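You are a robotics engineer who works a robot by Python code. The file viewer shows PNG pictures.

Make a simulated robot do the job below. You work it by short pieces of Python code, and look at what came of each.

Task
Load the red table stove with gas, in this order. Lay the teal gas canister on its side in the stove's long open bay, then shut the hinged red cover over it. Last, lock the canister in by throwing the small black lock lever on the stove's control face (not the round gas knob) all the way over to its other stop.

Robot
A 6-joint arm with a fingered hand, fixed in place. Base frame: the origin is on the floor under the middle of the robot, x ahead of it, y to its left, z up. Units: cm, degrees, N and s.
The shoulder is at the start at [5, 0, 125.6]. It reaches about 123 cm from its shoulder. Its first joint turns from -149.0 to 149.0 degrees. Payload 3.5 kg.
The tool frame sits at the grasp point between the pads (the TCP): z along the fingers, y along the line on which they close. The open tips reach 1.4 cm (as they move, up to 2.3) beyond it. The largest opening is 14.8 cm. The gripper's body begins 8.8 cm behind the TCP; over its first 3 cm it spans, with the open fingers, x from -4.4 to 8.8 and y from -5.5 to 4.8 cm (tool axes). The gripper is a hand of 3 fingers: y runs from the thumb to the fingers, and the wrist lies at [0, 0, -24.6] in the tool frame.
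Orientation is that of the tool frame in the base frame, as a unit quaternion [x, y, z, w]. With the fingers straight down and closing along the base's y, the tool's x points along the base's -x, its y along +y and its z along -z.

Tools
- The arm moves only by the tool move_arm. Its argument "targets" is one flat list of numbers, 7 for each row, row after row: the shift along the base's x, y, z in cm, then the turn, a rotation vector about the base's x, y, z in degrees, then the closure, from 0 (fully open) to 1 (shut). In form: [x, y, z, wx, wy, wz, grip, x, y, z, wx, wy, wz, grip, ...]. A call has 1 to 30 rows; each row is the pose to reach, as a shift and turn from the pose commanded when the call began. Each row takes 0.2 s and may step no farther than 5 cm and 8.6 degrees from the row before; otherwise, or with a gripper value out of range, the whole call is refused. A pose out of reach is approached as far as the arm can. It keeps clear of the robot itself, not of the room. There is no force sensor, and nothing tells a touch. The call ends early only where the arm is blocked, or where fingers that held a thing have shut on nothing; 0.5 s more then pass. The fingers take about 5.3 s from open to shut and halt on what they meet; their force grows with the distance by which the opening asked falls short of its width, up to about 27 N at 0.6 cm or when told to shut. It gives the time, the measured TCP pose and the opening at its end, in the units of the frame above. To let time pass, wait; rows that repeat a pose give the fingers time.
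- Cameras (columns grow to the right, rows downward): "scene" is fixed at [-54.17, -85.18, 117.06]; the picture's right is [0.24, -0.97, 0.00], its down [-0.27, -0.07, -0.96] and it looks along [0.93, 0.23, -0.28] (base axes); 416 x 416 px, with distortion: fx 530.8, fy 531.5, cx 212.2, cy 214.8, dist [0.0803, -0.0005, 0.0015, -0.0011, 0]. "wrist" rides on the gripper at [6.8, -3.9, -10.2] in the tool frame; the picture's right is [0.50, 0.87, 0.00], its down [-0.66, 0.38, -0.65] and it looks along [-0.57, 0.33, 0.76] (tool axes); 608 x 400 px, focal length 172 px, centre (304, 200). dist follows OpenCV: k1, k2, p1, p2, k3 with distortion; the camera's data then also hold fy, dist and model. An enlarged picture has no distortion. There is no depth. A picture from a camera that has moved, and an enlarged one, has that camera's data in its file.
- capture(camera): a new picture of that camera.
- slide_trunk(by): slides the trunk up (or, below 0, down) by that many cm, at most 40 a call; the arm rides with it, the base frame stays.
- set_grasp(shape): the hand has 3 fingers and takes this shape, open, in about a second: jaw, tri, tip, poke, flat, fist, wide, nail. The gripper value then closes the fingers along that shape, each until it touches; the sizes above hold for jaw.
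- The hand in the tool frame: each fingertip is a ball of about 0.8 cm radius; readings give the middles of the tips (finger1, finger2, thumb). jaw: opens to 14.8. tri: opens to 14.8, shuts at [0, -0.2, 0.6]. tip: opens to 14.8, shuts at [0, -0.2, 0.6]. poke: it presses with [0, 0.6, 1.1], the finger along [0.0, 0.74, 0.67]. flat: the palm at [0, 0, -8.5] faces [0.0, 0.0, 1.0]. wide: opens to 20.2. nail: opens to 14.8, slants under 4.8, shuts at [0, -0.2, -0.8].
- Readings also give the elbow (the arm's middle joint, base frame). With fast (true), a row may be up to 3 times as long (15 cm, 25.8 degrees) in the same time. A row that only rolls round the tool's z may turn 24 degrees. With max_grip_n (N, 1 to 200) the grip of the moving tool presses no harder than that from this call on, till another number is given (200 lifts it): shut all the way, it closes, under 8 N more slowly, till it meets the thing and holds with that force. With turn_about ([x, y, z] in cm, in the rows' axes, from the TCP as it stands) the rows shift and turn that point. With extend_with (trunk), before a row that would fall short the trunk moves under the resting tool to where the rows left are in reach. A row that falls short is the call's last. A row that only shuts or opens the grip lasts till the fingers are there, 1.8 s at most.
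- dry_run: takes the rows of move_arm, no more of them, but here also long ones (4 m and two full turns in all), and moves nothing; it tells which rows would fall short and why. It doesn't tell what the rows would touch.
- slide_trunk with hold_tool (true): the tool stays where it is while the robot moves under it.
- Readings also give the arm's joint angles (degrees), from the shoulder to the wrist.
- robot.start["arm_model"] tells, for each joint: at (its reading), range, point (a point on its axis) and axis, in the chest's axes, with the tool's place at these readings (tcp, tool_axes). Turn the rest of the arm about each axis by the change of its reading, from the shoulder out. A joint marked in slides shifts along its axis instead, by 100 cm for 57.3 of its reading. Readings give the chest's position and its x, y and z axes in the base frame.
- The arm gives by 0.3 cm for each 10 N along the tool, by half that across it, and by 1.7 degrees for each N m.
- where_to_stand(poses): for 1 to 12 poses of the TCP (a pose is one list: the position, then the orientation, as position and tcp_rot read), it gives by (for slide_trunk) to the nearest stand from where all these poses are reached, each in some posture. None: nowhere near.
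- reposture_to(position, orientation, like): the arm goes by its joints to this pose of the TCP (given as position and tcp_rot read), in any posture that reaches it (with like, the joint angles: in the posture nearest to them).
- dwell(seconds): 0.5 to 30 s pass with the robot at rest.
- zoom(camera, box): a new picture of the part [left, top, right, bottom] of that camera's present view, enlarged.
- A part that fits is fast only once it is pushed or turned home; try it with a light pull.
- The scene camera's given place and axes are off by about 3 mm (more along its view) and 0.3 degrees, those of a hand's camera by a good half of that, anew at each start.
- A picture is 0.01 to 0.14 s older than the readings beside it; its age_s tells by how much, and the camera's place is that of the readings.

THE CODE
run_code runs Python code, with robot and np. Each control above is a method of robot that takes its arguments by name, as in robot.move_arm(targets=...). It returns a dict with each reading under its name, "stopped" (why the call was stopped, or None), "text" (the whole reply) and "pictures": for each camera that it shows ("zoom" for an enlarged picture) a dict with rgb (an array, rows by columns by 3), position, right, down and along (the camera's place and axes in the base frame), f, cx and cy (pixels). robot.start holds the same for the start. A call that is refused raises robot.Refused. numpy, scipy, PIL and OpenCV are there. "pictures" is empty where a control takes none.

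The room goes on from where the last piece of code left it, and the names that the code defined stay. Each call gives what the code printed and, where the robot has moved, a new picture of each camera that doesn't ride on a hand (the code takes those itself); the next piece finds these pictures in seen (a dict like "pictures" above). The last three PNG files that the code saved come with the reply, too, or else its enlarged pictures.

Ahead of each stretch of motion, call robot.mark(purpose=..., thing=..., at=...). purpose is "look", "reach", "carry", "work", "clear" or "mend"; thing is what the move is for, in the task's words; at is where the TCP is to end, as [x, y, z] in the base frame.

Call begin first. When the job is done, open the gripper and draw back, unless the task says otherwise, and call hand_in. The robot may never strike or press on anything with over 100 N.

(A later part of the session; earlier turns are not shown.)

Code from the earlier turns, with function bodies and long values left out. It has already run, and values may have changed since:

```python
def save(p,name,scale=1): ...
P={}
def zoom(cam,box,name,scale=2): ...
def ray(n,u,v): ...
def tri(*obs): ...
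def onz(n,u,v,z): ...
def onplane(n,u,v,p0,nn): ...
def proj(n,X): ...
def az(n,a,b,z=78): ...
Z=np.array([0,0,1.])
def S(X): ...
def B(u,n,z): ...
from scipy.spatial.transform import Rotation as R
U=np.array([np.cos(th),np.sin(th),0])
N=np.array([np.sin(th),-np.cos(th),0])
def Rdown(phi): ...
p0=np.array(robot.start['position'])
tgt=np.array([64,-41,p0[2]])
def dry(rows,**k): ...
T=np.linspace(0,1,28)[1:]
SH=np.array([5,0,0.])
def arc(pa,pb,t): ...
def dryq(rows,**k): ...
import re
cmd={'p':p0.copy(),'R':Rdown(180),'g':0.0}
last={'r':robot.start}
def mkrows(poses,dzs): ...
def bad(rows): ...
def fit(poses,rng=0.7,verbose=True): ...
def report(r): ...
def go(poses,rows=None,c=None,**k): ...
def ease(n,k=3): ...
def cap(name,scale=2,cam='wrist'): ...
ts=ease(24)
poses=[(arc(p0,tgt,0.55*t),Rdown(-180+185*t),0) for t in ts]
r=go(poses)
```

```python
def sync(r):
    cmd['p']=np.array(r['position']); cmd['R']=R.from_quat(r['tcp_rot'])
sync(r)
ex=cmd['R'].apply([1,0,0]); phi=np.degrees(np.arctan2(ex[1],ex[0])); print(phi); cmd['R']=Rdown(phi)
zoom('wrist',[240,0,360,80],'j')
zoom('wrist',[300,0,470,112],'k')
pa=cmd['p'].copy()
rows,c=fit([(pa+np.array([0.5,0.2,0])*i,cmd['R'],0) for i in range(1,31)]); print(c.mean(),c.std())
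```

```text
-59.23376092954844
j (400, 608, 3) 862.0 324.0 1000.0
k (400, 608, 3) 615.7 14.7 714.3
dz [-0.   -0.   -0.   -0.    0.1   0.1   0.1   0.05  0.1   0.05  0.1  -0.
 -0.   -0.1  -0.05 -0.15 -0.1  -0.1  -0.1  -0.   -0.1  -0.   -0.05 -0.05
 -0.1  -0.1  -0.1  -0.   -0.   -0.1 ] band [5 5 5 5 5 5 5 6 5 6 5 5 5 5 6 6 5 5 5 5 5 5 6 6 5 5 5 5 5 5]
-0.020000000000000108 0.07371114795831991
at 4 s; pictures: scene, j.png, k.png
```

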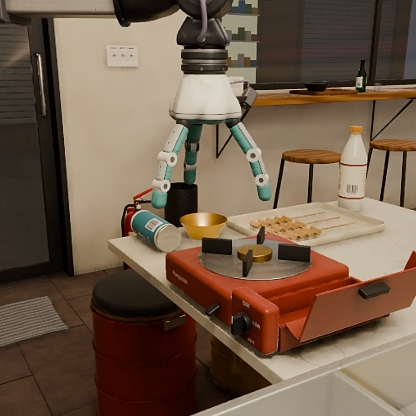

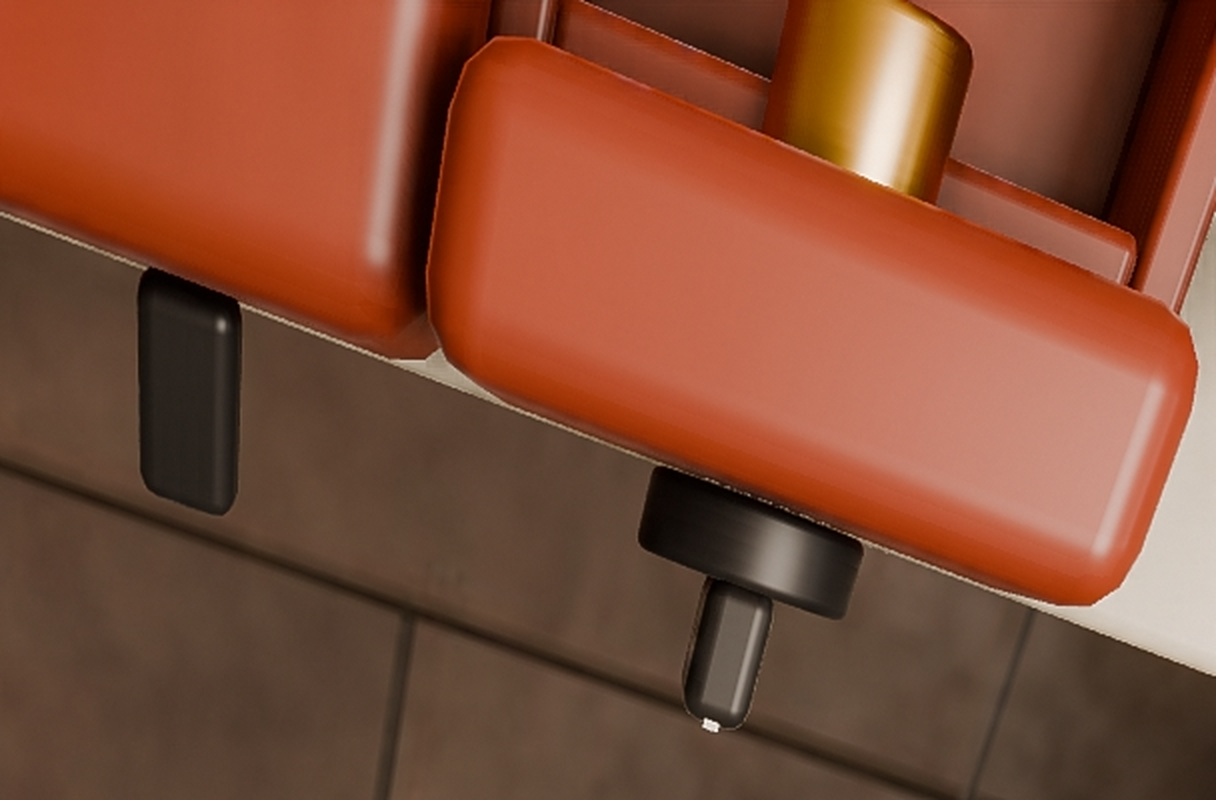

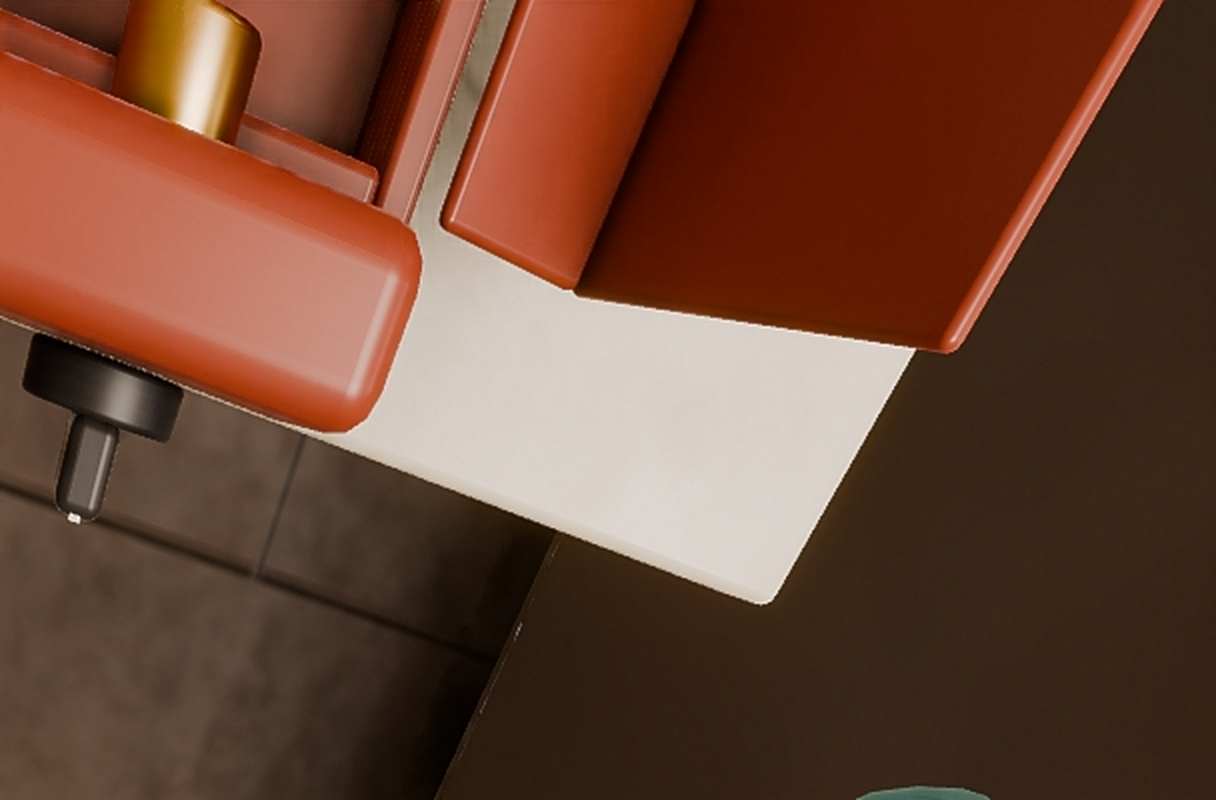

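```python
def ST(nm,*obs):
    X,e=tri(*obs); print(nm,S(X),X,e); return X
ST('mark top',('a',319,394),('j',711,722))
ST('mark top w',('c',449,231),('j',711,722))
ST('mark top all',('a',319,394),('c',449,231),('j',711,722))
ST('lever tip',('a',126,368),('j',186,502))
ST('lever tip w',('c',572,297),('j',186,502))
ST('hinge',('b',87,485),('k',443,222))
ST('cover corner',('b',170,586),('k',577,293))
ST('cover lip',('b',265,317),('k',950,350))
for z in [73,73.5,74]:
    print(z,'table edge',S(onz('j',1215,677,z)),S(onz('j',0,215,z)),S(onz('a',0,283,z)),S(onz('a',640,828,z)),S(onz('h',612,880,z)),S(onz('e',640,0,z)),S(onz('e',970,388,z)),'corner',S(onz('k',768,603,z)),S(onz('z2',30,226,z)))
print('socket',[S(onz('j',*uv,78.5)) for uv in [(970,50),(940,190),(767,125),(790,0)]])
print('inner wall top',[S(onz('j',*uv,81)) for uv in [(495,10),(555,10)]])
print('outer wall top',[S(onz('j',*uv,78.3)) for uv in [(1137,280),(1180,310)]])
print('block',[S(onz('j',*uv,81.8)) for uv in [(428,270),(1195,370),(700,105),(600,445)]])
print('lever',[S(onz('j',*uv,76.6)) for uv in [(138,290),(242,320),(141,480),(237,500)]])
zoom('scene',[120,195,190,265],'f2')
zoom('scene',[195,292,230,327],'lv')
```

```text
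mark top [-0.33 -2.73 79.46] [ 17.94 -70.46  79.46] [0.12, 0.12]
mark top w [-0.32 -2.64 79.85] [ 18.01 -70.52  79.85] [0.07, 0.07]
mark top all [-0.3  -2.69 79.63] [ 17.99 -70.47  79.63] [0.22, 0.19, 0.12]
lever tip [ 8.01 -2.5  76.36] [ 24.03 -64.76  76.36] [0.04, 0.04]
lever tip w [ 7.98 -2.5  76.74] [ 24.01 -64.78  76.74] [0.08, 0.08]
hinge [-5.63  3.34 78.98] [ 18.44 -78.5   78.98] [0.2, 0.2]
cover corner [-9.01  3.36 77.68] [ 16.05 -80.89  77.68] [0.17, 0.17]
cover lip [-12.09   3.26  86.41] [ 13.79 -82.99  86.41] [0.25, 0.25]
73 table edge [-9.09e+00  3.00e-02  7.30e+01] [ 1.179e+01 -5.000e-02  7.300e+01] [19.46  0.45 73.  ] [-8.03 -0.38 73.  ] [-9.37 -0.24 73.  ] [33.14  0.39 73.  ] [6.341e+01 6.000e-02 7.300e+01] corner [-18.65   0.2   73.  ] [61.96 -0.29 73.  ]
73.5 table edge [-8.95e+00  2.00e-02  7.35e+01] [ 1.165e+01 -7.000e-02  7.350e+01] [ 1.854e+01 -4.000e-02  7.350e+01] [-8.65 -0.87 73.5 ] [-9.97 -0.73 73.5 ] [32.36 -0.08 73.5 ] [62.25 -0.4  73.5 ] corner [-18.4   0.2  73.5] [60.55 -0.77 73.5 ]
74 table edge [-8.82e+00  1.00e-02  7.40e+01] [ 1.15e+01 -7.00e-02  7.40e+01] [17.61 -0.54 74.  ] [-9.26 -1.35 74.  ] [-10.56  -1.21  74.  ] [31.59 -0.55 74.  ] [61.07 -0.86 74.  ] corner [-18.14   0.19  74.  ] [59.15 -1.26 74.  ]
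socket [array([-1.54,  4.8 , 78.5 ]), array([-1.64,  3.55, 78.5 ]), array([ 0.73,  3.47, 78.5 ]), array([ 0.79,  4.57, 78.5 ])]
inner wall top [array([ 4.1 ,  3.16, 81.  ]), array([ 3.43,  3.35, 81.  ])]
outer wall top [array([-4.57,  3.52, 78.3 ]), array([-5.26,  3.43, 78.3 ])]
block [array([ 4.35,  0.8 , 81.8 ]), array([-5.01,  2.58, 81.8 ]), array([ 1.58,  3.01, 81.8 ]), array([ 1.94, -0.15, 81.8 ])]
lever [array([ 8.86, -0.32, 76.6 ]), array([ 7.39, -0.22, 76.6 ]), array([ 8.64, -2.39, 76.6 ]), array([ 7.21, -2.21, 76.6 ])]
f2 (416, 416, 3) 3163.3 547.9 117.8
lv (416, 416, 3) 6326.6 204.5 -915.4
at 4 s; pictures: f2.png, lv.png
```

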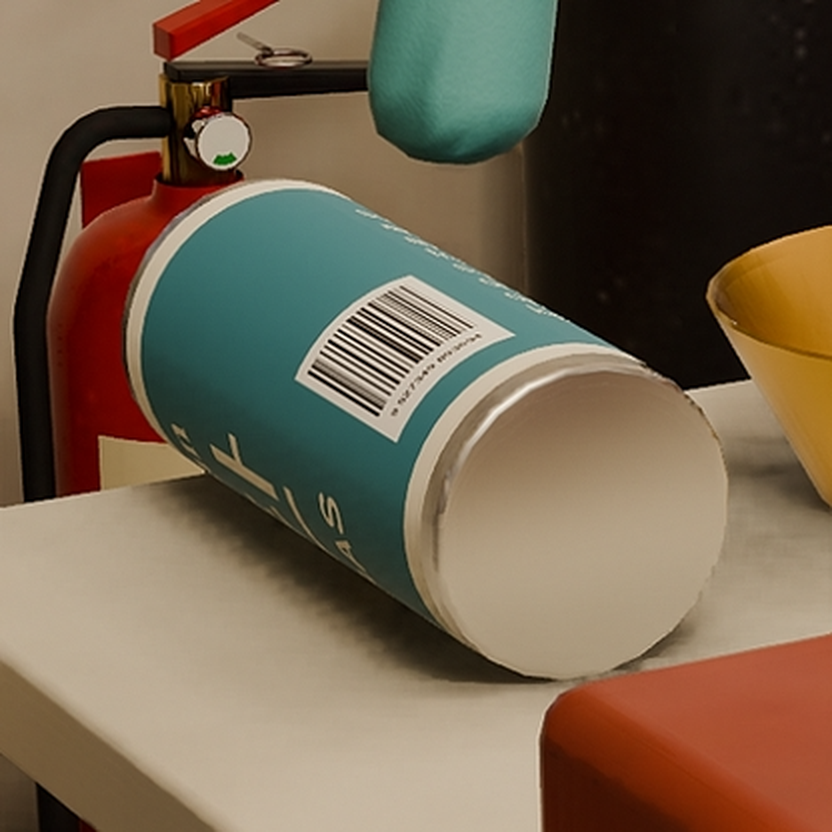

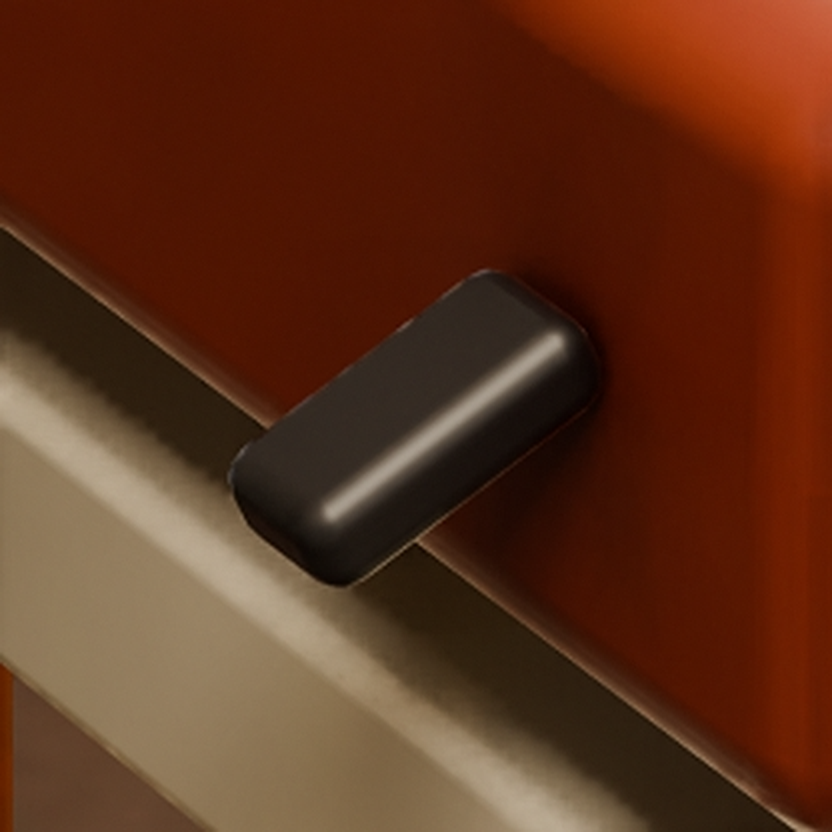

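```python
from scipy.optimize import least_squares
def line_dist(o,d,c,a):
    n=np.cross(d,a); return abs((c-o)@n)/np.linalg.norm(n)
sil=[('f2',340,196),('f2',600,340),('f2',175,447),('f2',425,618),('e',505,455),('e',660,580),('e',645,277),('e',785,418)]
rim=[('f2',727,500),('f2',705,590),('f2',640,657),('f2',555,678),('f2',700,408),('f2',470,648),('f2',426,540),('e',452,365),('e',490,277),('e',565,235),('e',470,420)]
def res(x):
    c=x[:3];a=np.array([np.cos(x[3]),np.sin(x[3]),0]);rr=x[4];out=[]
    for o_ in sil:
        o,d=ray(*o_); o=o+(Z*x[5] if o_[0][0]=='f' else 0); out.append(line_dist(o,d,c,a)-rr)
    for o_ in rim:
        o,d=ray(*o_); o=o+(Z*x[5] if o_[0][0]=='f' else 0);X=o+d*((c-o)@a)/(d@a); out.append(np.linalg.norm(X-c)-rr)
    out.append((c[2]-rr-73.2)*1.0)
    return out
f=least_squares(res,[58.5,-46.5,76.5,0.78,3.3,0.3]); print(f.x,np.degrees(f.x[3]),np.round(f.fun,2)); print(S(f.x[:3]))
c0=f.x[:3];a0=np.array([np.cos(f.x[3]),np.sin(f.x[3]),0])
for L in [14,15,16,17]:
    print(L,[round(np.linalg.norm(onplane('f2',*uv,c0+a0*L,a0)+Z*f.x[5]-(c0+a0*L)),2) for uv in [(124,340),(170,225),(270,180)]])
```

```text
[ 60.09124616 -46.00353554  76.58790702   0.7867222    3.38083878
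   0.5960792 ] 45.075861429217476 [-0.07 -0.03 -0.07 -0.03  0.12  0.04  0.05  0.07 -0.04  0.05  0.03 -0.07
 -0.03 -0.01  0.02 -0.04  0.04 -0.   -0.01  0.01]
[46.84  9.54 76.59]
14 [np.float64(3.99), np.float64(4.15), np.float64(3.79)]
15 [np.float64(3.55), np.float64(3.65), np.float64(3.47)]
16 [np.float64(3.12), np.float64(3.15), np.float64(3.19)]
17 [np.float64(2.74), np.float64(2.66), np.float64(3.0)]
at 4 s; pictures: none, as the robot has not moved
```

```python
def go(poses,**k):
    rows=mkrows(poses,[0]*len(poses))
    r=robot.move_arm(targets=[float(x) for row in rows for x in row],**k)
    cmd['p']=np.array(poses[-1][0],float); cmd['R']=poses[-1][1]; cmd['g']=poses[-1][2]
    if 'out of reach' in r['text'] or r['stopped']:
        print('!!!',r['text']); sync(r)
    report(r); return r
pa=cmd['p'].copy(); pb=B(54.5,10.7,pa[2]); print(pb)
robot.mark(purpose='reach',thing='teal gas canister',at=[float(pb[0]),float(pb[1]),77.5])
poses=[(arc(pa,pb,t),Rdown(phi+(45-phi)*t),0) for t in ease(17)]
print(dryq(mkrows(poses,[0]*len(poses))))
r=go(poses)
cap('w3')
```

```text
[ 66.35489465 -41.44054307 101.08      ]
would fall short: row 16 (row 16: the arm can't take that pose from this posture; short by 1.8 cm and 3.0 degrees; another posture of the arm reaches the last pose; with extend_with the robot looks for a place from which the rows are in reach)
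!!! t: 5.6
position: [35.78, -62.75, 101.1]
tcp_rot: [0.985, -0.17, -0.003, 0.0]
grip_width: 14.75
shape: jaw
fingertips: [[7.1, 4.17, 0.61], [-7.16, 4.12, 0.57], [-0.03, -8.23, 0.62]]
joint angles: [63.7, 0.0, 7.5, 7.5, -0.3, -90.3, 45.9]
elbow: [31.64, -54.01, 125.44]
out of reach, approached as far as the arm can: row 7 (row 7: the arm can't take that pose from this posture; short by 1.1 cm and 2.0 degrees)
joints allow a turn about the tool's z of: [120.0, -210.0]
trunk travel left (down, up): [-77.1, 19.9]
chest position: [-0.01, 0.02, 125.61]
chest axes: [[1.0, 0.0, 0.0003], [0.0, 1.0, 0.0002], [-0.0003, -0.0002, 1.0]]
t 5.6 stopped None pos [35.78, -62.75, 101.1] S [ 17.78   4.34 101.1 ] rot [0.985, -0.17, -0.003, 0.0] w 14.75 tips [[7.1, 4.17, 0.61], [-7.16, 4.12, 0.57], [-0.03, -8.23, 0.62]] j [63.7, 0.0, 7.5, 7.5, -0.3, -90.3, 45.9] chest 125.61
at 6 s; pictures: scene, w3.png
```

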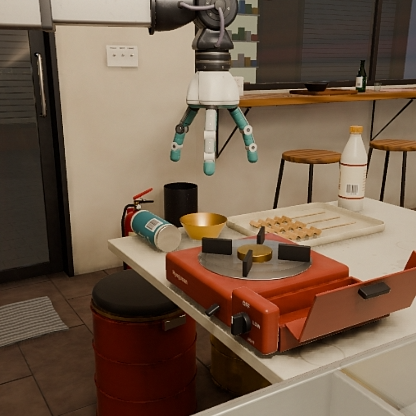

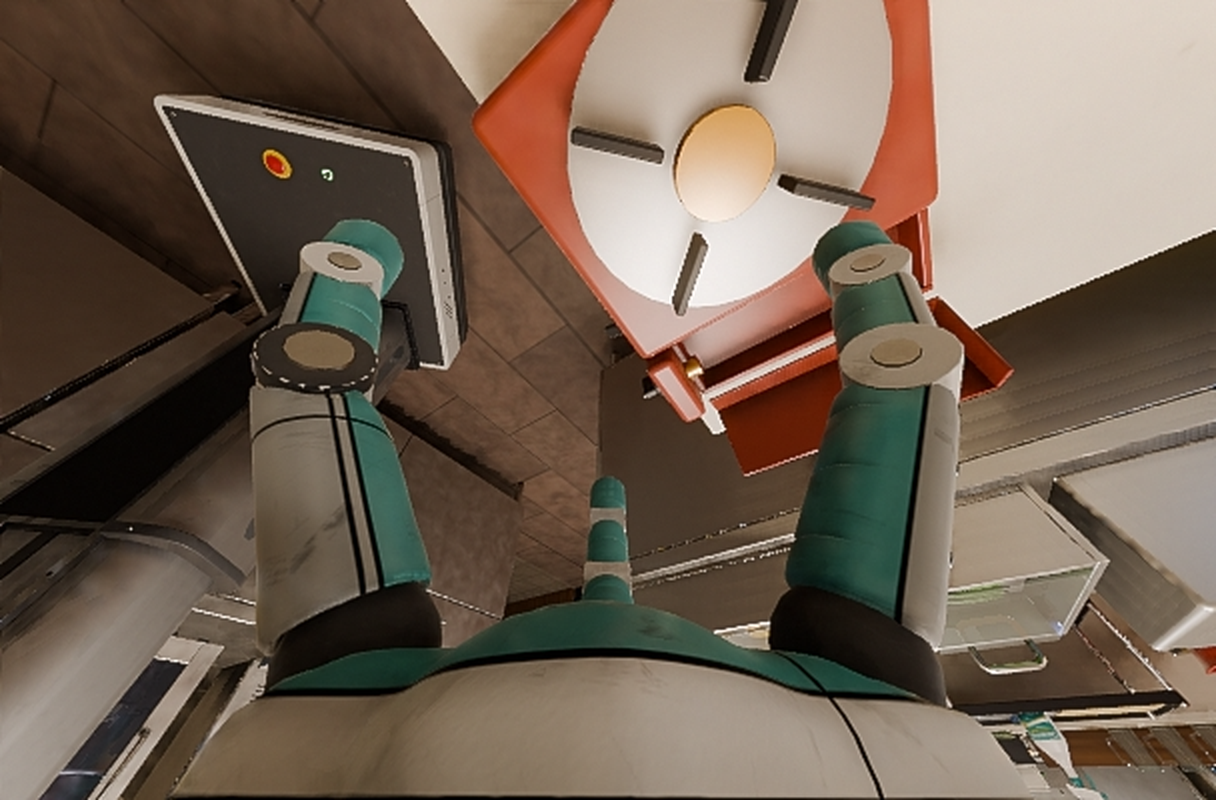

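```python
zoom('wrist',[315,140,425,240],'l')
zoom('wrist',[440,90,520,200],'m')
def centers(poses,rng=0.7,st=0.04):
    n=len(poses); ds=np.arange(-rng,rng+1e-6,st); ok=np.zeros((len(ds),n),bool)
    for i,d in enumerate(ds):
        b,t=bad(mkrows(poses,[d]*n)); ok[i]=[k not in b for k in range(n)]
    c=np.array([ds[ok[:,k]].mean() if ok[:,k].any() else np.nan for k in range(n)])
    return c,ok.sum(0)*st
np.set_printoptions(linewidth=220,suppress=True)
pa=cmd['p'].copy()
import time
for stp in [0,0.1,0.3,1,2,4]:
    t0=time.time()
    n=20 if stp<4 else 10
    c,bw=centers([(pa+U*stp*i,cmd['R'],0) for i in range(1,n+1)]); print(stp,c.round(2),bw.mean().round(2),time.time()-t0)
```

```text
l (400, 608, 3) 689.6 40.0 240.0
m (400, 608, 3) 626.9 -336.0 400.0
0 [-0.1  -0.16 -0.16 -0.16 -0.16 -0.16 -0.18 -0.18 -0.18 -0.2  -0.2  -0.2  -0.22 -0.24 -0.24 -0.26 -0.24 -0.24 -0.24 -0.24] 0.72 16.675537109375
0.1 [-0.1  -0.18 -0.18 -0.2  -0.18 -0.2  -0.2  -0.24 -0.22 -0.24 -0.24 -0.26 -0.28 -0.34 -0.32 -0.38 -0.36 -0.36 -0.36 -0.3 ] 0.57 18.66481304168701
0.3 [-0.12 -0.18 -0.18 -0.2  -0.18 -0.18 -0.2  -0.24 -0.22 -0.24 -0.24 -0.26 -0.3  -0.34 -0.34 -0.4  -0.38 -0.38 -0.36 -0.3 ] 0.51 19.583970308303833
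1 [-0.12 -0.18 -0.18 -0.2  -0.14 -0.14 -0.18 -0.24 -0.18 -0.22 -0.22 -0.26 -0.3  -0.4  -0.38 -0.46 -0.44 -0.42 -0.4  -0.32] 0.51 23.7317898273468
2 [-0.12 -0.2  -0.16 -0.18 -0.1  -0.14 -0.14 -0.22 -0.16 -0.22 -0.22 -0.26 -0.34 -0.44 -0.44 -0.48 -0.46 -0.46 -0.44 -0.34] 0.52 25.083845853805542
4 [-0.16 -0.24 -0.14 -0.18 -0.06 -0.06 -0.12 -0.2  -0.14 -0.2 ] 0.5 19.491467475891113
at 6 s; pictures: scene, l.png, m.png
```

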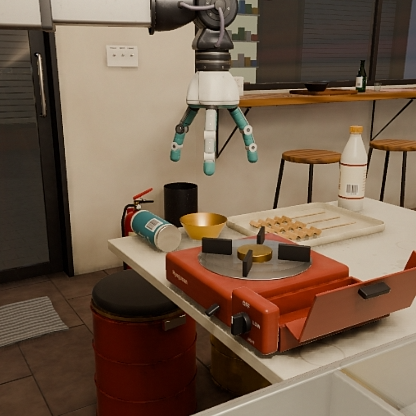

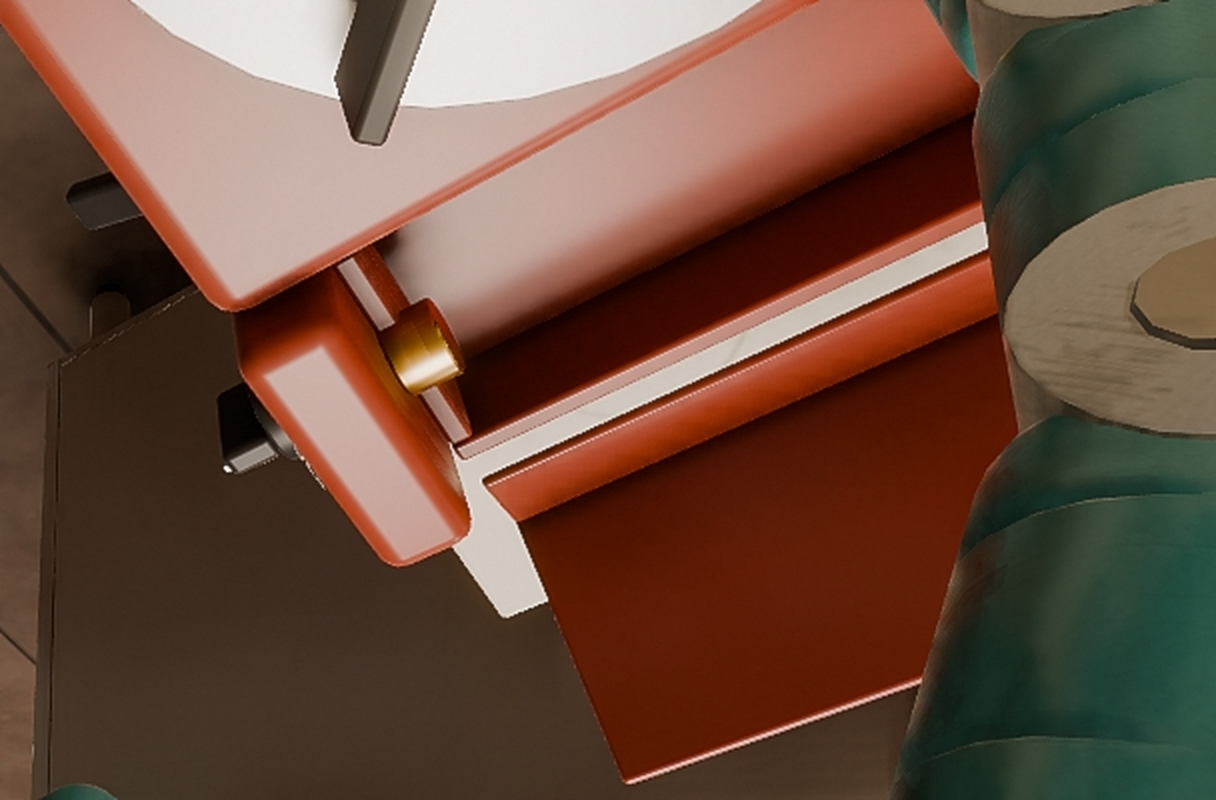

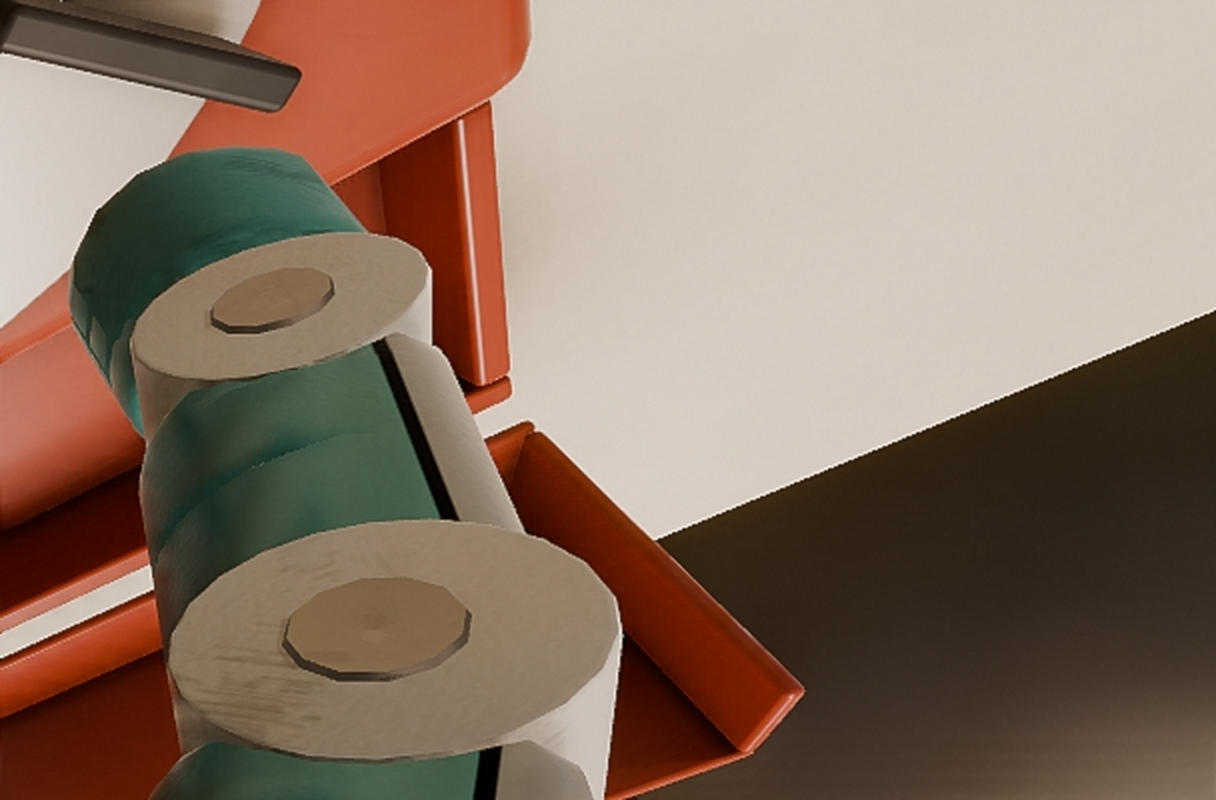

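```python
ST('mark top',('l',228,468),('j',711,722),('c',449,231))
ST('hinge',('l',485,482),('k',443,222))
ST('cover corner',('l',520,521),('k',577,293))
ST('cover lip',('l',626,782),('k',950,350))
ST('table corner',('l',503,617),('k',768,603))
ST('end tip',('m',803,691),('d',326,438))
ST('end tip s',('m',803,691),('b',820,60))
ST('rear lip',('m',752,752),('d',250,354))
ST('front wall outer top corner',('l',468,436),('j',1133,240))
ST('lever tip corner',('l',92,229),('j',222,510))
for z in [78,78.5,79]:
    print(z,'rear wall',[S(onz('m',*uv,z)) for uv in [(458,122),(490,102),(474,384),(508,375),(511,395)]],'scene',S(onz('g',135,585,z-0.3)),S(onz('g',135,560,z-0.3)))
    print(z,'inner wall',[S(onz('j',*uv,z)) for uv in [(495,10),(557,10)]],'outer',[S(onz('l',*uv,z)) for uv in [(460,447),(464,458),(980,203),(984,222)]],[S(onz('j',*uv,z)) for uv in [(1137,280),(1180,310)]])
    print(z,'socket',[S(onz('l',*uv,z)) for uv in [(430,298),(464,372)]],[S(onz('j',*uv,z)) for uv in [(970,50)]])
print('floor',[S(onplane('l',*uv,B(-4.6,0,0),U)) for uv in [(470,354),(970,115)]], S(onplane('b',55,434,B(3.7,0,0),U)),S(onplane('b',230,383,B(3.7,0,0),U)))
print('body edge',[S(onplane('l',*uv,B(4.7,0,0),U)) for uv in [(300,282),(800,10)]])
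ST('support',('l',372,140),('h',502,470))
```

```text
mark top [-0.37 -2.71 79.97] [ 17.92 -70.5   79.97] [0.09, 0.12, 0.07]
hinge [-5.57  3.35 79.67] [ 18.49 -78.47  79.67] [0.08, 0.08]
cover corner [-8.86  3.38 78.5 ] [ 16.17 -80.8   78.5 ] [0.03, 0.03]
cover lip [-11.98   3.33  86.85] [ 13.92 -82.96  86.85] [0.08, 0.08]
table corner [-18.21   0.09  73.76] [  7.21 -85.04  73.76] [0.11, 0.11]
end tip [-8.59 26.94 87.85] [ 32.93 -97.36  87.85] [0.18, 0.18]
end tip s [-8.6  26.82 87.63] [ 32.84 -97.28  87.63] [0.41, 0.41]
rear lip [-12.03  27.01  86.61] [ 30.54 -99.83  86.61] [0.16, 0.16]
front wall outer top corner [-4.15  3.63 79.06] [ 19.69 -77.67  79.06] [0.14, 0.14]
lever tip corner [ 7.32 -2.42 77.28] [ 23.59 -65.3   77.28] [0.07, 0.07]
78 rear wall [array([ 2.95, 26.76, 78.  ]), array([ 3.01, 27.42, 78.  ]), array([-4.77, 26.65, 78.  ]), array([-5.  , 27.43, 78.  ]), array([-5.7 , 27.47, 78.  ])] scene [ 4.3  26.73 77.7 ] [ 5.1  27.53 77.7 ]
78 inner wall [array([ 4.4 ,  3.52, 78.  ]), array([ 3.63,  3.74, 78.  ])] outer [array([-5.29,  2.94, 78.  ]), array([-5.78,  2.86, 78.  ]), array([-5.17, 18.22, 78.  ]), array([-5.87, 18.19, 78.  ])] [array([-4.62,  3.56, 78.  ]), array([-5.33,  3.46, 78.  ])]
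78 socket [array([ 0.36,  4.52, 78.  ]), array([-2.64,  4.25, 78.  ])] [array([-1.59,  4.89, 78.  ])]
78.5 rear wall [array([ 3.26, 26.49, 78.5 ]), array([ 3.34, 27.14, 78.5 ]), array([-4.33, 26.38, 78.5 ]), array([-4.55, 27.15, 78.5 ]), array([-5.25, 27.19, 78.5 ])] scene [ 3.46 25.85 78.2 ] [ 4.25 26.63 78.2 ]
78.5 inner wall [array([ 4.35,  3.46, 78.5 ]), array([ 3.59,  3.68, 78.5 ])] outer [array([-4.84,  3.03, 78.5 ]), array([-5.33,  2.96, 78.5 ]), array([-4.73, 18.08, 78.5 ]), array([-5.41, 18.05, 78.5 ])] [array([-4.54,  3.5 , 78.5 ]), array([-5.23,  3.41, 78.5 ])]
78.5 socket [array([ 0.72,  4.59, 78.5 ]), array([-2.23,  4.32, 78.5 ])] [array([-1.54,  4.8 , 78.5 ])]
79 rear wall [array([ 3.58, 26.22, 79.  ]), array([ 3.66, 26.86, 79.  ]), array([-3.89, 26.11, 79.  ]), array([-4.11, 26.87, 79.  ]), array([-4.79, 26.91, 79.  ])] scene [ 2.62 24.96 78.7 ] [ 3.4  25.74 78.7 ]
79 inner wall [array([ 4.3,  3.4, 79. ]), array([ 3.55,  3.62, 79.  ])] outer [array([-4.4 ,  3.11, 79.  ]), array([-4.88,  3.04, 79.  ]), array([-4.29, 17.94, 79.  ]), array([-4.96, 17.91, 79.  ])] [array([-4.45,  3.45, 79.  ]), array([-5.14,  3.34, 79.  ])]
79 socket [array([ 1.08,  4.65, 79.  ]), array([-1.83,  4.38, 79.  ])] [array([-1.5 ,  4.72, 79.  ])]
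floor [array([-4.6 ,  4.28, 74.87]), array([-4.59, 19.4 , 75.08])] [ 3.71  9.41 74.76] [ 3.7  16.22 74.74]
body edge [array([ 4.7 ,  2.27, 80.75]), array([ 4.7 , 15.14, 80.59])]
support [ 9.72  6.28 85.3 ] [ 31.42 -69.8   85.3 ] [0.21, 0.21]
at 6 s; pictures: none, as the robot has not moved
```

```python
def jl(p,ph):
    d=np.array(p)-SH; j1=-np.degrees(np.arctan2(d[1],d[0])); e=6.09+(np.hypot(*d[:2])-65.26)*0.573/2
    return [float(x) for x in [j1,0,e,e,0,-90,(90-j1-ph+180)%360-180]]
def rep(p,Rr,like):
    r=robot.reposture_to(position=[float(x) for x in p],orientation=[float(x) for x in Rr.as_quat()],like=like)
    cmd['p']=np.array(p,float); cmd['R']=Rr; report(r); return r
pb=B(54.0,10.3,101.06)
robot.mark(purpose='reach',thing='teal gas canister',at=[float(pb[0]),float(pb[1]),78.5])
r=rep(pb,Rdown(45),jl(pb,45)); print(r['text'])
cap('w4')
```

```text
t 7.8 stopped None pos [65.7, -41.5, 101.09] S [ 53.99  10.28 101.09] rot [0.924, 0.382, 0.0, 0.002] w 14.75 tips [[7.1, 4.17, 0.61], [-7.16, 4.12, 0.57], [-0.03, -8.23, 0.62]] j [34.3, 0.0, 8.4, 8.4, -0.2, -89.8, 10.8] chest 125.61
t: 7.8
position: [65.7, -41.5, 101.09]
tcp_rot: [0.924, 0.382, 0.0, 0.002]
grip_width: 14.75
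shape: jaw
fingertips: [[7.1, 4.17, 0.61], [-7.16, 4.12, 0.57], [-0.03, -8.23, 0.62]]
joint angles: [34.3, 0.0, 8.4, 8.4, -0.2, -89.8, 10.8]
elbow: [57.53, -36.04, 125.55]
trunk travel left (down, up): [-77.1, 19.9]
chest position: [0.03, 0.05, 125.61]
chest axes: [[1.0, 0.0, -0.0001], [0.0, 1.0, -0.0001], [0.0001, 0.0001, 1.0]]
at 8 s; pictures: scene, w4.png
```

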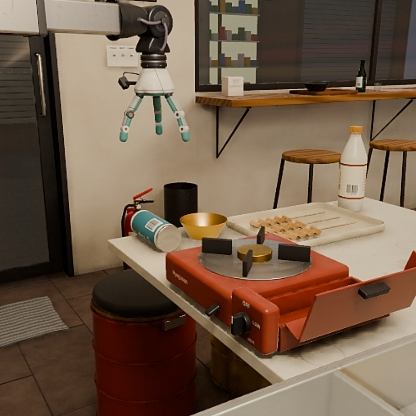

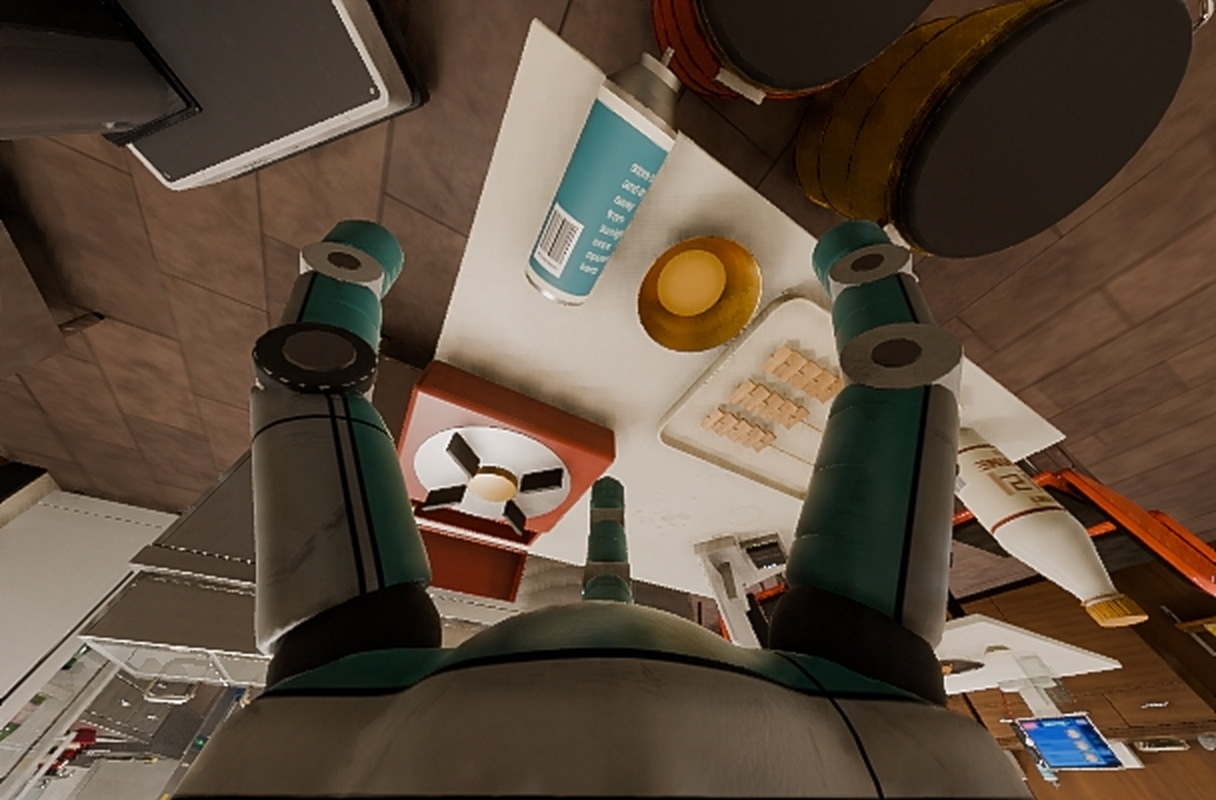

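```python
zoom('wrist',[230,15,400,185],'n',2.5)
print(P['n']['position'],S(P['n']['position']))
```

```text
n (400, 608, 3) 405.7 278.1 435.3
[ 67.73 -33.88 111.3 ] [ 60.8    6.29 111.3 ]
at 8 s; pictures: n.png
```

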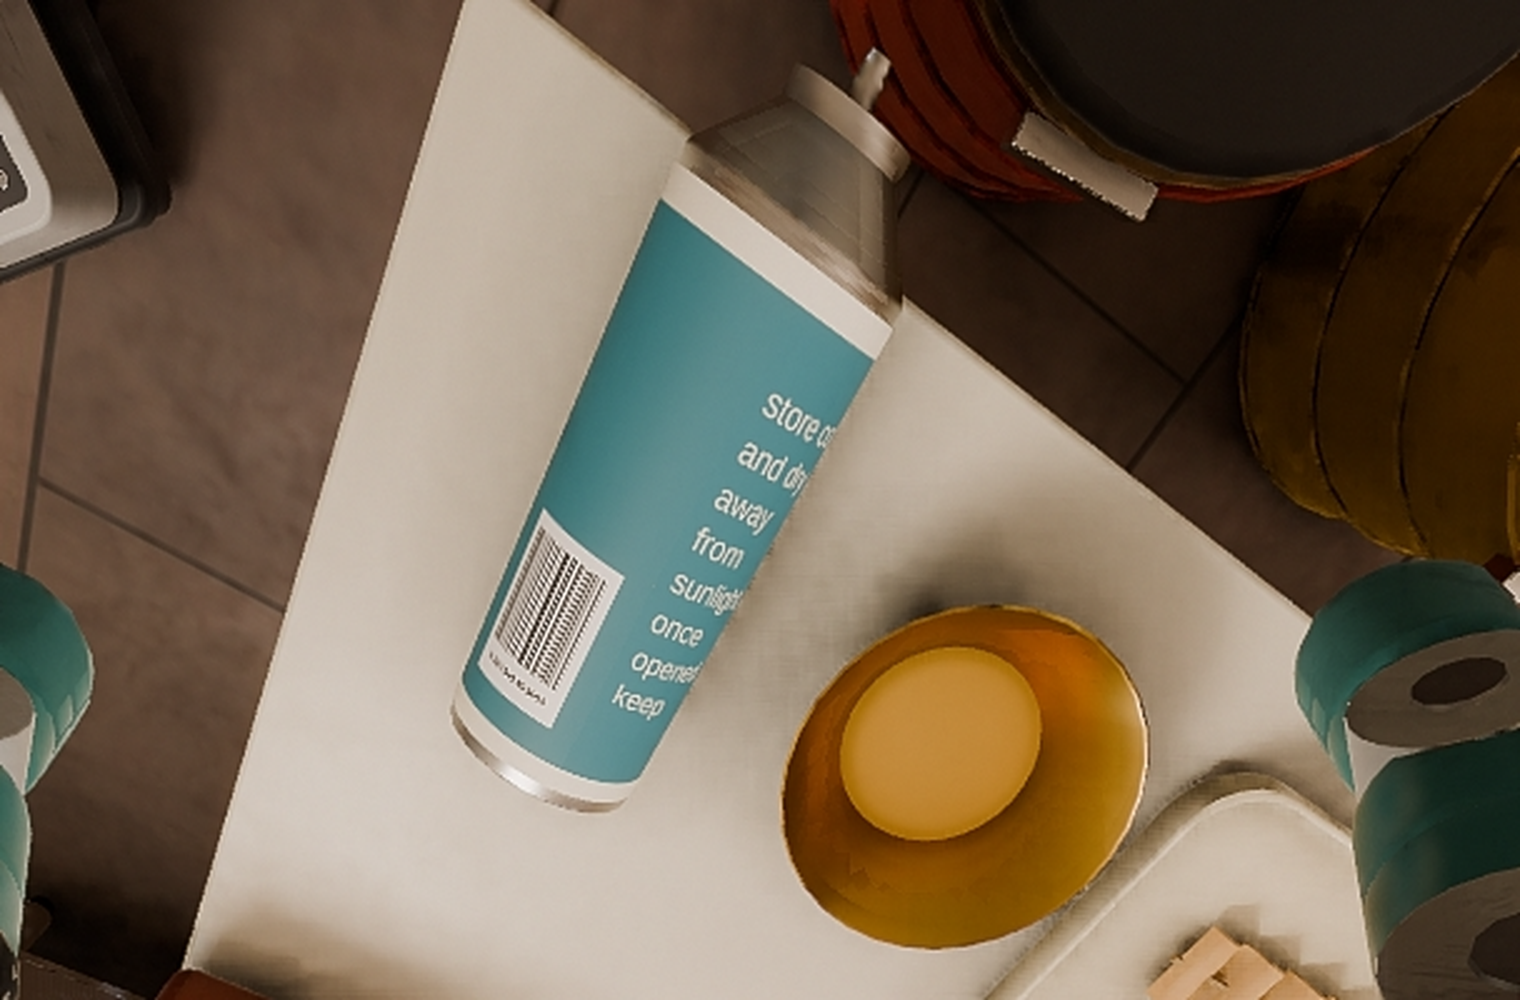

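```python
for a,b,c_ in [((414,276),(620,512),(624,574)),((515,335),(558,459),(552,728)),((396,441),(643,393),(478,667)),((296,378),(699,449),(543,510))]:
    ST('barcode s',('f',*a),('n',*c_)); ST('barcode w',('e',*b),('n',*c_))
ST('table corner',('w4',534,18),('e',970,388)); ST('table corner s',('w4',534,18),('z2',30,226))
sil=[('n',660,201),('n',463,680),('n',876,360),('n',641,777),('e',505,455),('e',660,580),('e',645,277),('e',785,418),('f2',340,196),('f2',600,340),('f2',175,447),('f2',425,618)]
rim=[('f2',727,500),('f2',705,590),('f2',640,657),('f2',555,678),('f2',700,408),('f2',470,648),('f2',426,540),('e',452,365),('e',490,277),('e',565,235),('e',470,420),('n',480,765),('n',530,798),('n',590,812)]
def res(x):
    c=x[:3];a=np.array([np.cos(x[3]),np.sin(x[3]),0]);rr=x[4];out=[]
    for o_ in sil:
        o,d=ray(*o_); o=o+(Z*x[5] if o_[0][0]=='f' else 0); out.append((line_dist(o,d,c,a)-rr)*(3 if o_[0]=='n' else 1))
    for o_ in rim:
        o,d=ray(*o_); o=o+(Z*x[5] if o_[0][0]=='f' else 0);X=o+d*((c-o)@a)/(d@a); out.append((np.linalg.norm(X-c)-rr)*(3 if o_[0]=='n' else 1))
    return out
f=least_squares(res,[58.5,-46.5,76.5,0.78,3.3,0.3]); print(f.x,np.degrees(f.x[3]),np.round(f.fun,2)); print(S(f.x[:3]))
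zc=f.x[2]
print('valve tip',S(onz('n',880,53,zc)),'collar',S(onz('n',798,63,zc)),S(onz('n',913,160,zc)),'shoulder',S(onz('n',688,138,zc)),S(onz('n',902,305,zc)))
ST('bowl',('n',965,775),('h',363,371))
bw=np.array([S(onz('n',*uv,78)) for uv in [(782,810),(820,700),(900,630),(1000,604),(1100,642),(1149,740),(1080,885),(940,948),(830,908)]]); print(bw)
```

```text
barcode s [52.87  8.71 79.67] [ 63.8  -41.17  79.67] [0.08, 0.08]
barcode w [53.05  8.62 80.31] [ 63.86 -40.98  80.31] [0.04, 0.04]
barcode s [47.84  8.71 79.75] [ 60.22 -44.71  79.75] [0.02, 0.02]
barcode w [48.1   8.66 80.36] [ 60.37 -44.49  80.36] [0.03, 0.03]
barcode s [47.73  5.98 78.01] [ 58.22 -42.85  78.01] [0.01, 0.01]
barcode w [47.97  5.93 78.55] [ 58.36 -42.64  78.55] [0.07, 0.07]
barcode s [52.79  5.98 77.93] [ 61.82 -39.29  77.93] [0.06, 0.06]
barcode w [52.94  5.95 78.53] [ 61.91 -39.16  78.53] [0.03, 0.03]
table corner [62.   -0.57 73.63] [ 63.76 -28.16  73.63] [0.06, 0.06]
table corner s [61.95 -0.51 73.07] [ 63.77 -28.23  73.07] [0.21, 0.21]
[ 58.86712616 -46.40294841  77.08361535   0.78533924   3.31661106   0.66566099] 44.996623980764284 [-0.   -0.22  0.15  0.21  0.09  0.01  0.11  0.14 -0.03  0.01 -0.05 -0.02  0.01  0.09  0.06 -0.05  0.02 -0.    0.02 -0.15 -0.09 -0.04 -0.04  0.21  0.22 -0.61]
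[45.69  8.96 77.08]
valve tip [65.38  8.79 77.08] collar [64.27  7.21 77.08] [64.3  10.64 77.08] shoulder [61.82  5.59 77.08] [61.88 12.18 77.08]
bowl [52.54 22.24 77.33] [ 73.08 -51.02  77.33] [0.11, 0.11]
[[48.52 17.09 78.  ]
 [52.35 16.05 78.  ]
 [55.41 16.96 78.  ]
 [57.56 19.14 78.  ]
 [58.29 22.63 78.  ]
 [56.81 26.35 78.  ]
 [51.58 28.3  78.  ]
 [46.8  25.58 78.  ]
 [46.11 20.84 78.  ]]
at 8 s; pictures: none, as the robot has not moved
```

```python
print('base rim',S(onz('n',530,798,80.35)))
def trunk(by,**k):
    r=robot.slide_trunk(by=float(by),**k); cmd['p']=cmd['p']+by*Z; report(r); return r
r=trunk(78.55-101.09); print(r['text'])
cap('w5'); zoom('scene',[110,170,210,270],'s5')
```

```text
base rim [45.63  9.04 80.35]
t 10.8 stopped None pos [65.72, -41.67, 78.47] S [53.89 10.42 78.47] rot [0.925, 0.381, 0.001, 0.002] w 14.75 tips [[7.1, 4.17, 0.61], [-7.16, 4.12, 0.57], [-0.03, -8.23, 0.62]] j [34.4, 0.0, 8.4, 8.4, 0.0, -89.8, 10.9] chest 103.03
t: 10.8
position: [65.72, -41.67, 78.47]
tcp_rot: [0.925, 0.381, 0.001, 0.002]
grip_width: 14.75
shape: jaw
fingertips: [[7.1, 4.17, 0.61], [-7.16, 4.12, 0.57], [-0.03, -8.23, 0.62]]
joint angles: [34.4, 0.0, 8.4, 8.4, 0.0, -89.8, 10.9]
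elbow: [57.48, -35.99, 103.01]
trunk travel left (down, up): [-54.6, 42.4]
chest position: [0.03, -0.06, 103.03]
chest axes: [[1.0, 0.0, -0.0001], [0.0, 1.0, 0.0], [0.0001, 0.0, 1.0]]
s5 (416, 416, 3) 2212.5 424.8 186.3
at 11 s; pictures: scene, w5.png, s5.png
```

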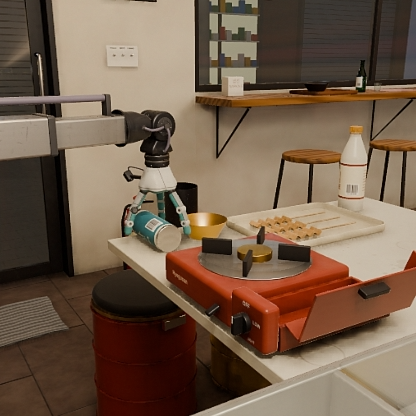

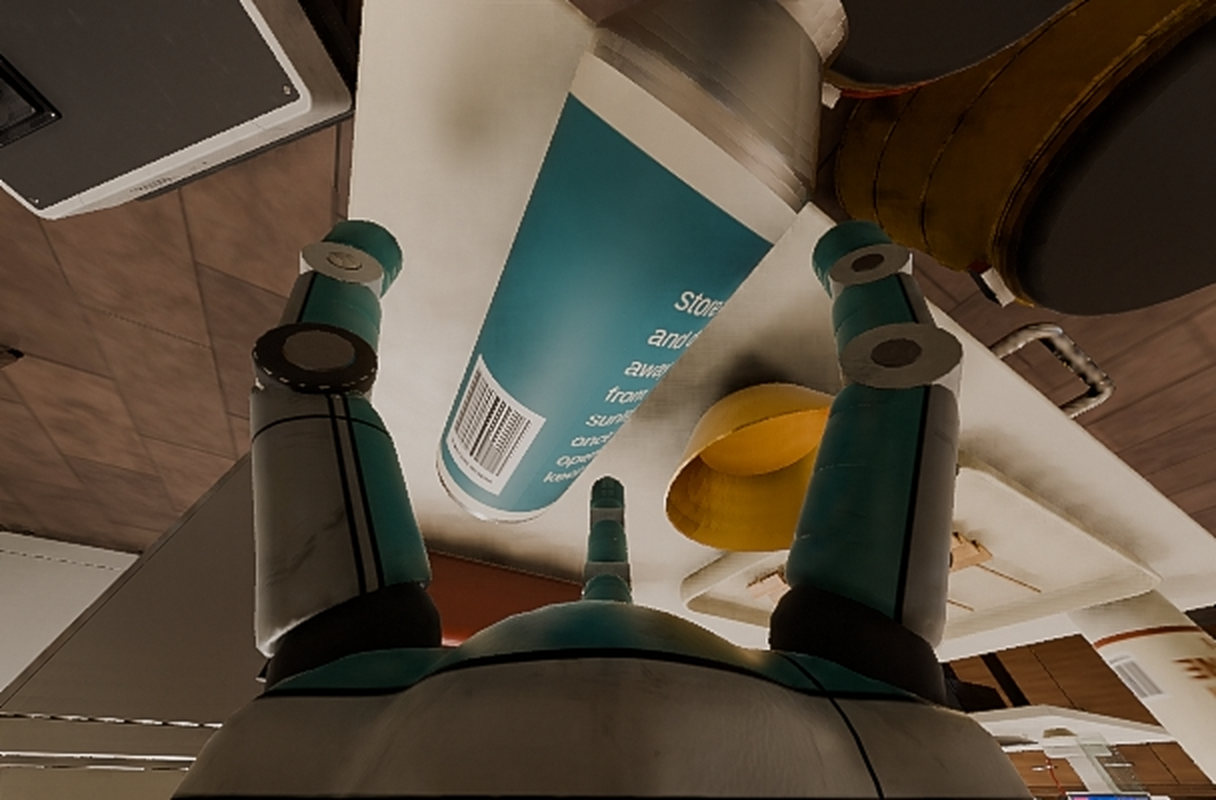

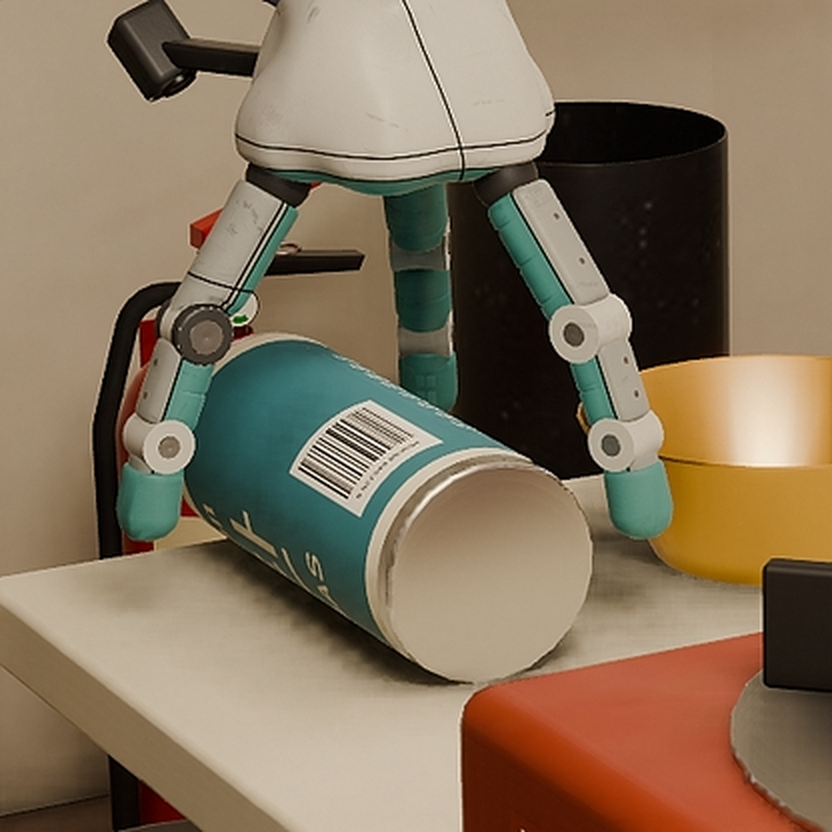

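```python
def fitcyl(sil,x0=(8.9,77.0,0,3.3),fixr=None):
    def res(x):
        c=B(54,x[0],x[1]); a=U*np.cos(x[2])+N*np.sin(x[2])
        return [line_dist(*ray(*o_),c,a)-(fixr or x[3]) for o_ in sil]
    f=least_squares(res,x0); print(f.x.round(3),np.round(f.fun,2))
fitcyl([('n',660,201),('n',463,680),('n',876,360),('n',641,777),('w5',570,93),('w5',441,447),('w5',773,244),('w5',560,498)])
ST('bc',('n',624,574),('w5',546,418)); ST('bc',('n',552,728),('w5',498,495)); ST('rim',('n',530,798),('w5',484,521))
robot.mark(purpose='reach',thing='teal gas canister',at=[65.7,-41.6,78.5])
r=robot.move_arm(targets=[0,0,0,0,0,0,1]*2,max_grip_n=20); cmd['g']=1; report(r); print(r['text'])
cap('w6'); zoom('scene',[110,170,210,270],'s6')
```

```text
[ 8.975 76.849 -0.01   3.357] [-0.01 -0.01  0.03 -0.02  0.05 -0.02  0.02 -0.02]
bc [53.13  8.53 80.61] [ 63.86 -40.86  80.61] [0.03, 0.03]
bc [48.15  8.62 80.54] [ 60.38 -44.43  80.54] [0.05, 0.05]
rim [45.62  8.88 80.38] [ 58.76 -46.39  80.38] [0.16, 0.16]
t 15.9 stopped None pos [65.71, -41.68, 78.51] S [53.87 10.42 78.51] rot [0.925, 0.38, 0.001, 0.001] w 6.98 tips [[2.22, 2.03, 0.32], [-1.72, 2.02, 0.36], [-0.05, -5.45, 0.57]] j [34.4, 0.0, 8.5, 8.5, 0.0, -89.8, 10.9] chest 103.06
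t: 15.9
position: [65.71, -41.68, 78.51]
tcp_rot: [0.925, 0.38, 0.001, 0.001]
grip_width: 6.98
shape: jaw
fingertips: [[2.22, 2.03, 0.32], [-1.72, 2.02, 0.36], [-0.05, -5.45, 0.57]]
joint angles: [34.4, 0.0, 8.5, 8.5, 0.0, -89.8, 10.9]
elbow: [57.41, -36.17, 102.98]
joints allow a turn about the tool's z of: [160.0, -180.0]
trunk travel left (down, up): [-54.6, 42.4]
chest position: [0.02, -0.06, 103.06]
chest axes: [[1.0, 0.0, 0.0001], [0.0, 1.0, 0.0], [-0.0001, 0.0, 1.0]]
s6 (416, 416, 3) 2212.5 424.8 186.3
at 16 s; pictures: scene, w6.png, s6.png
```

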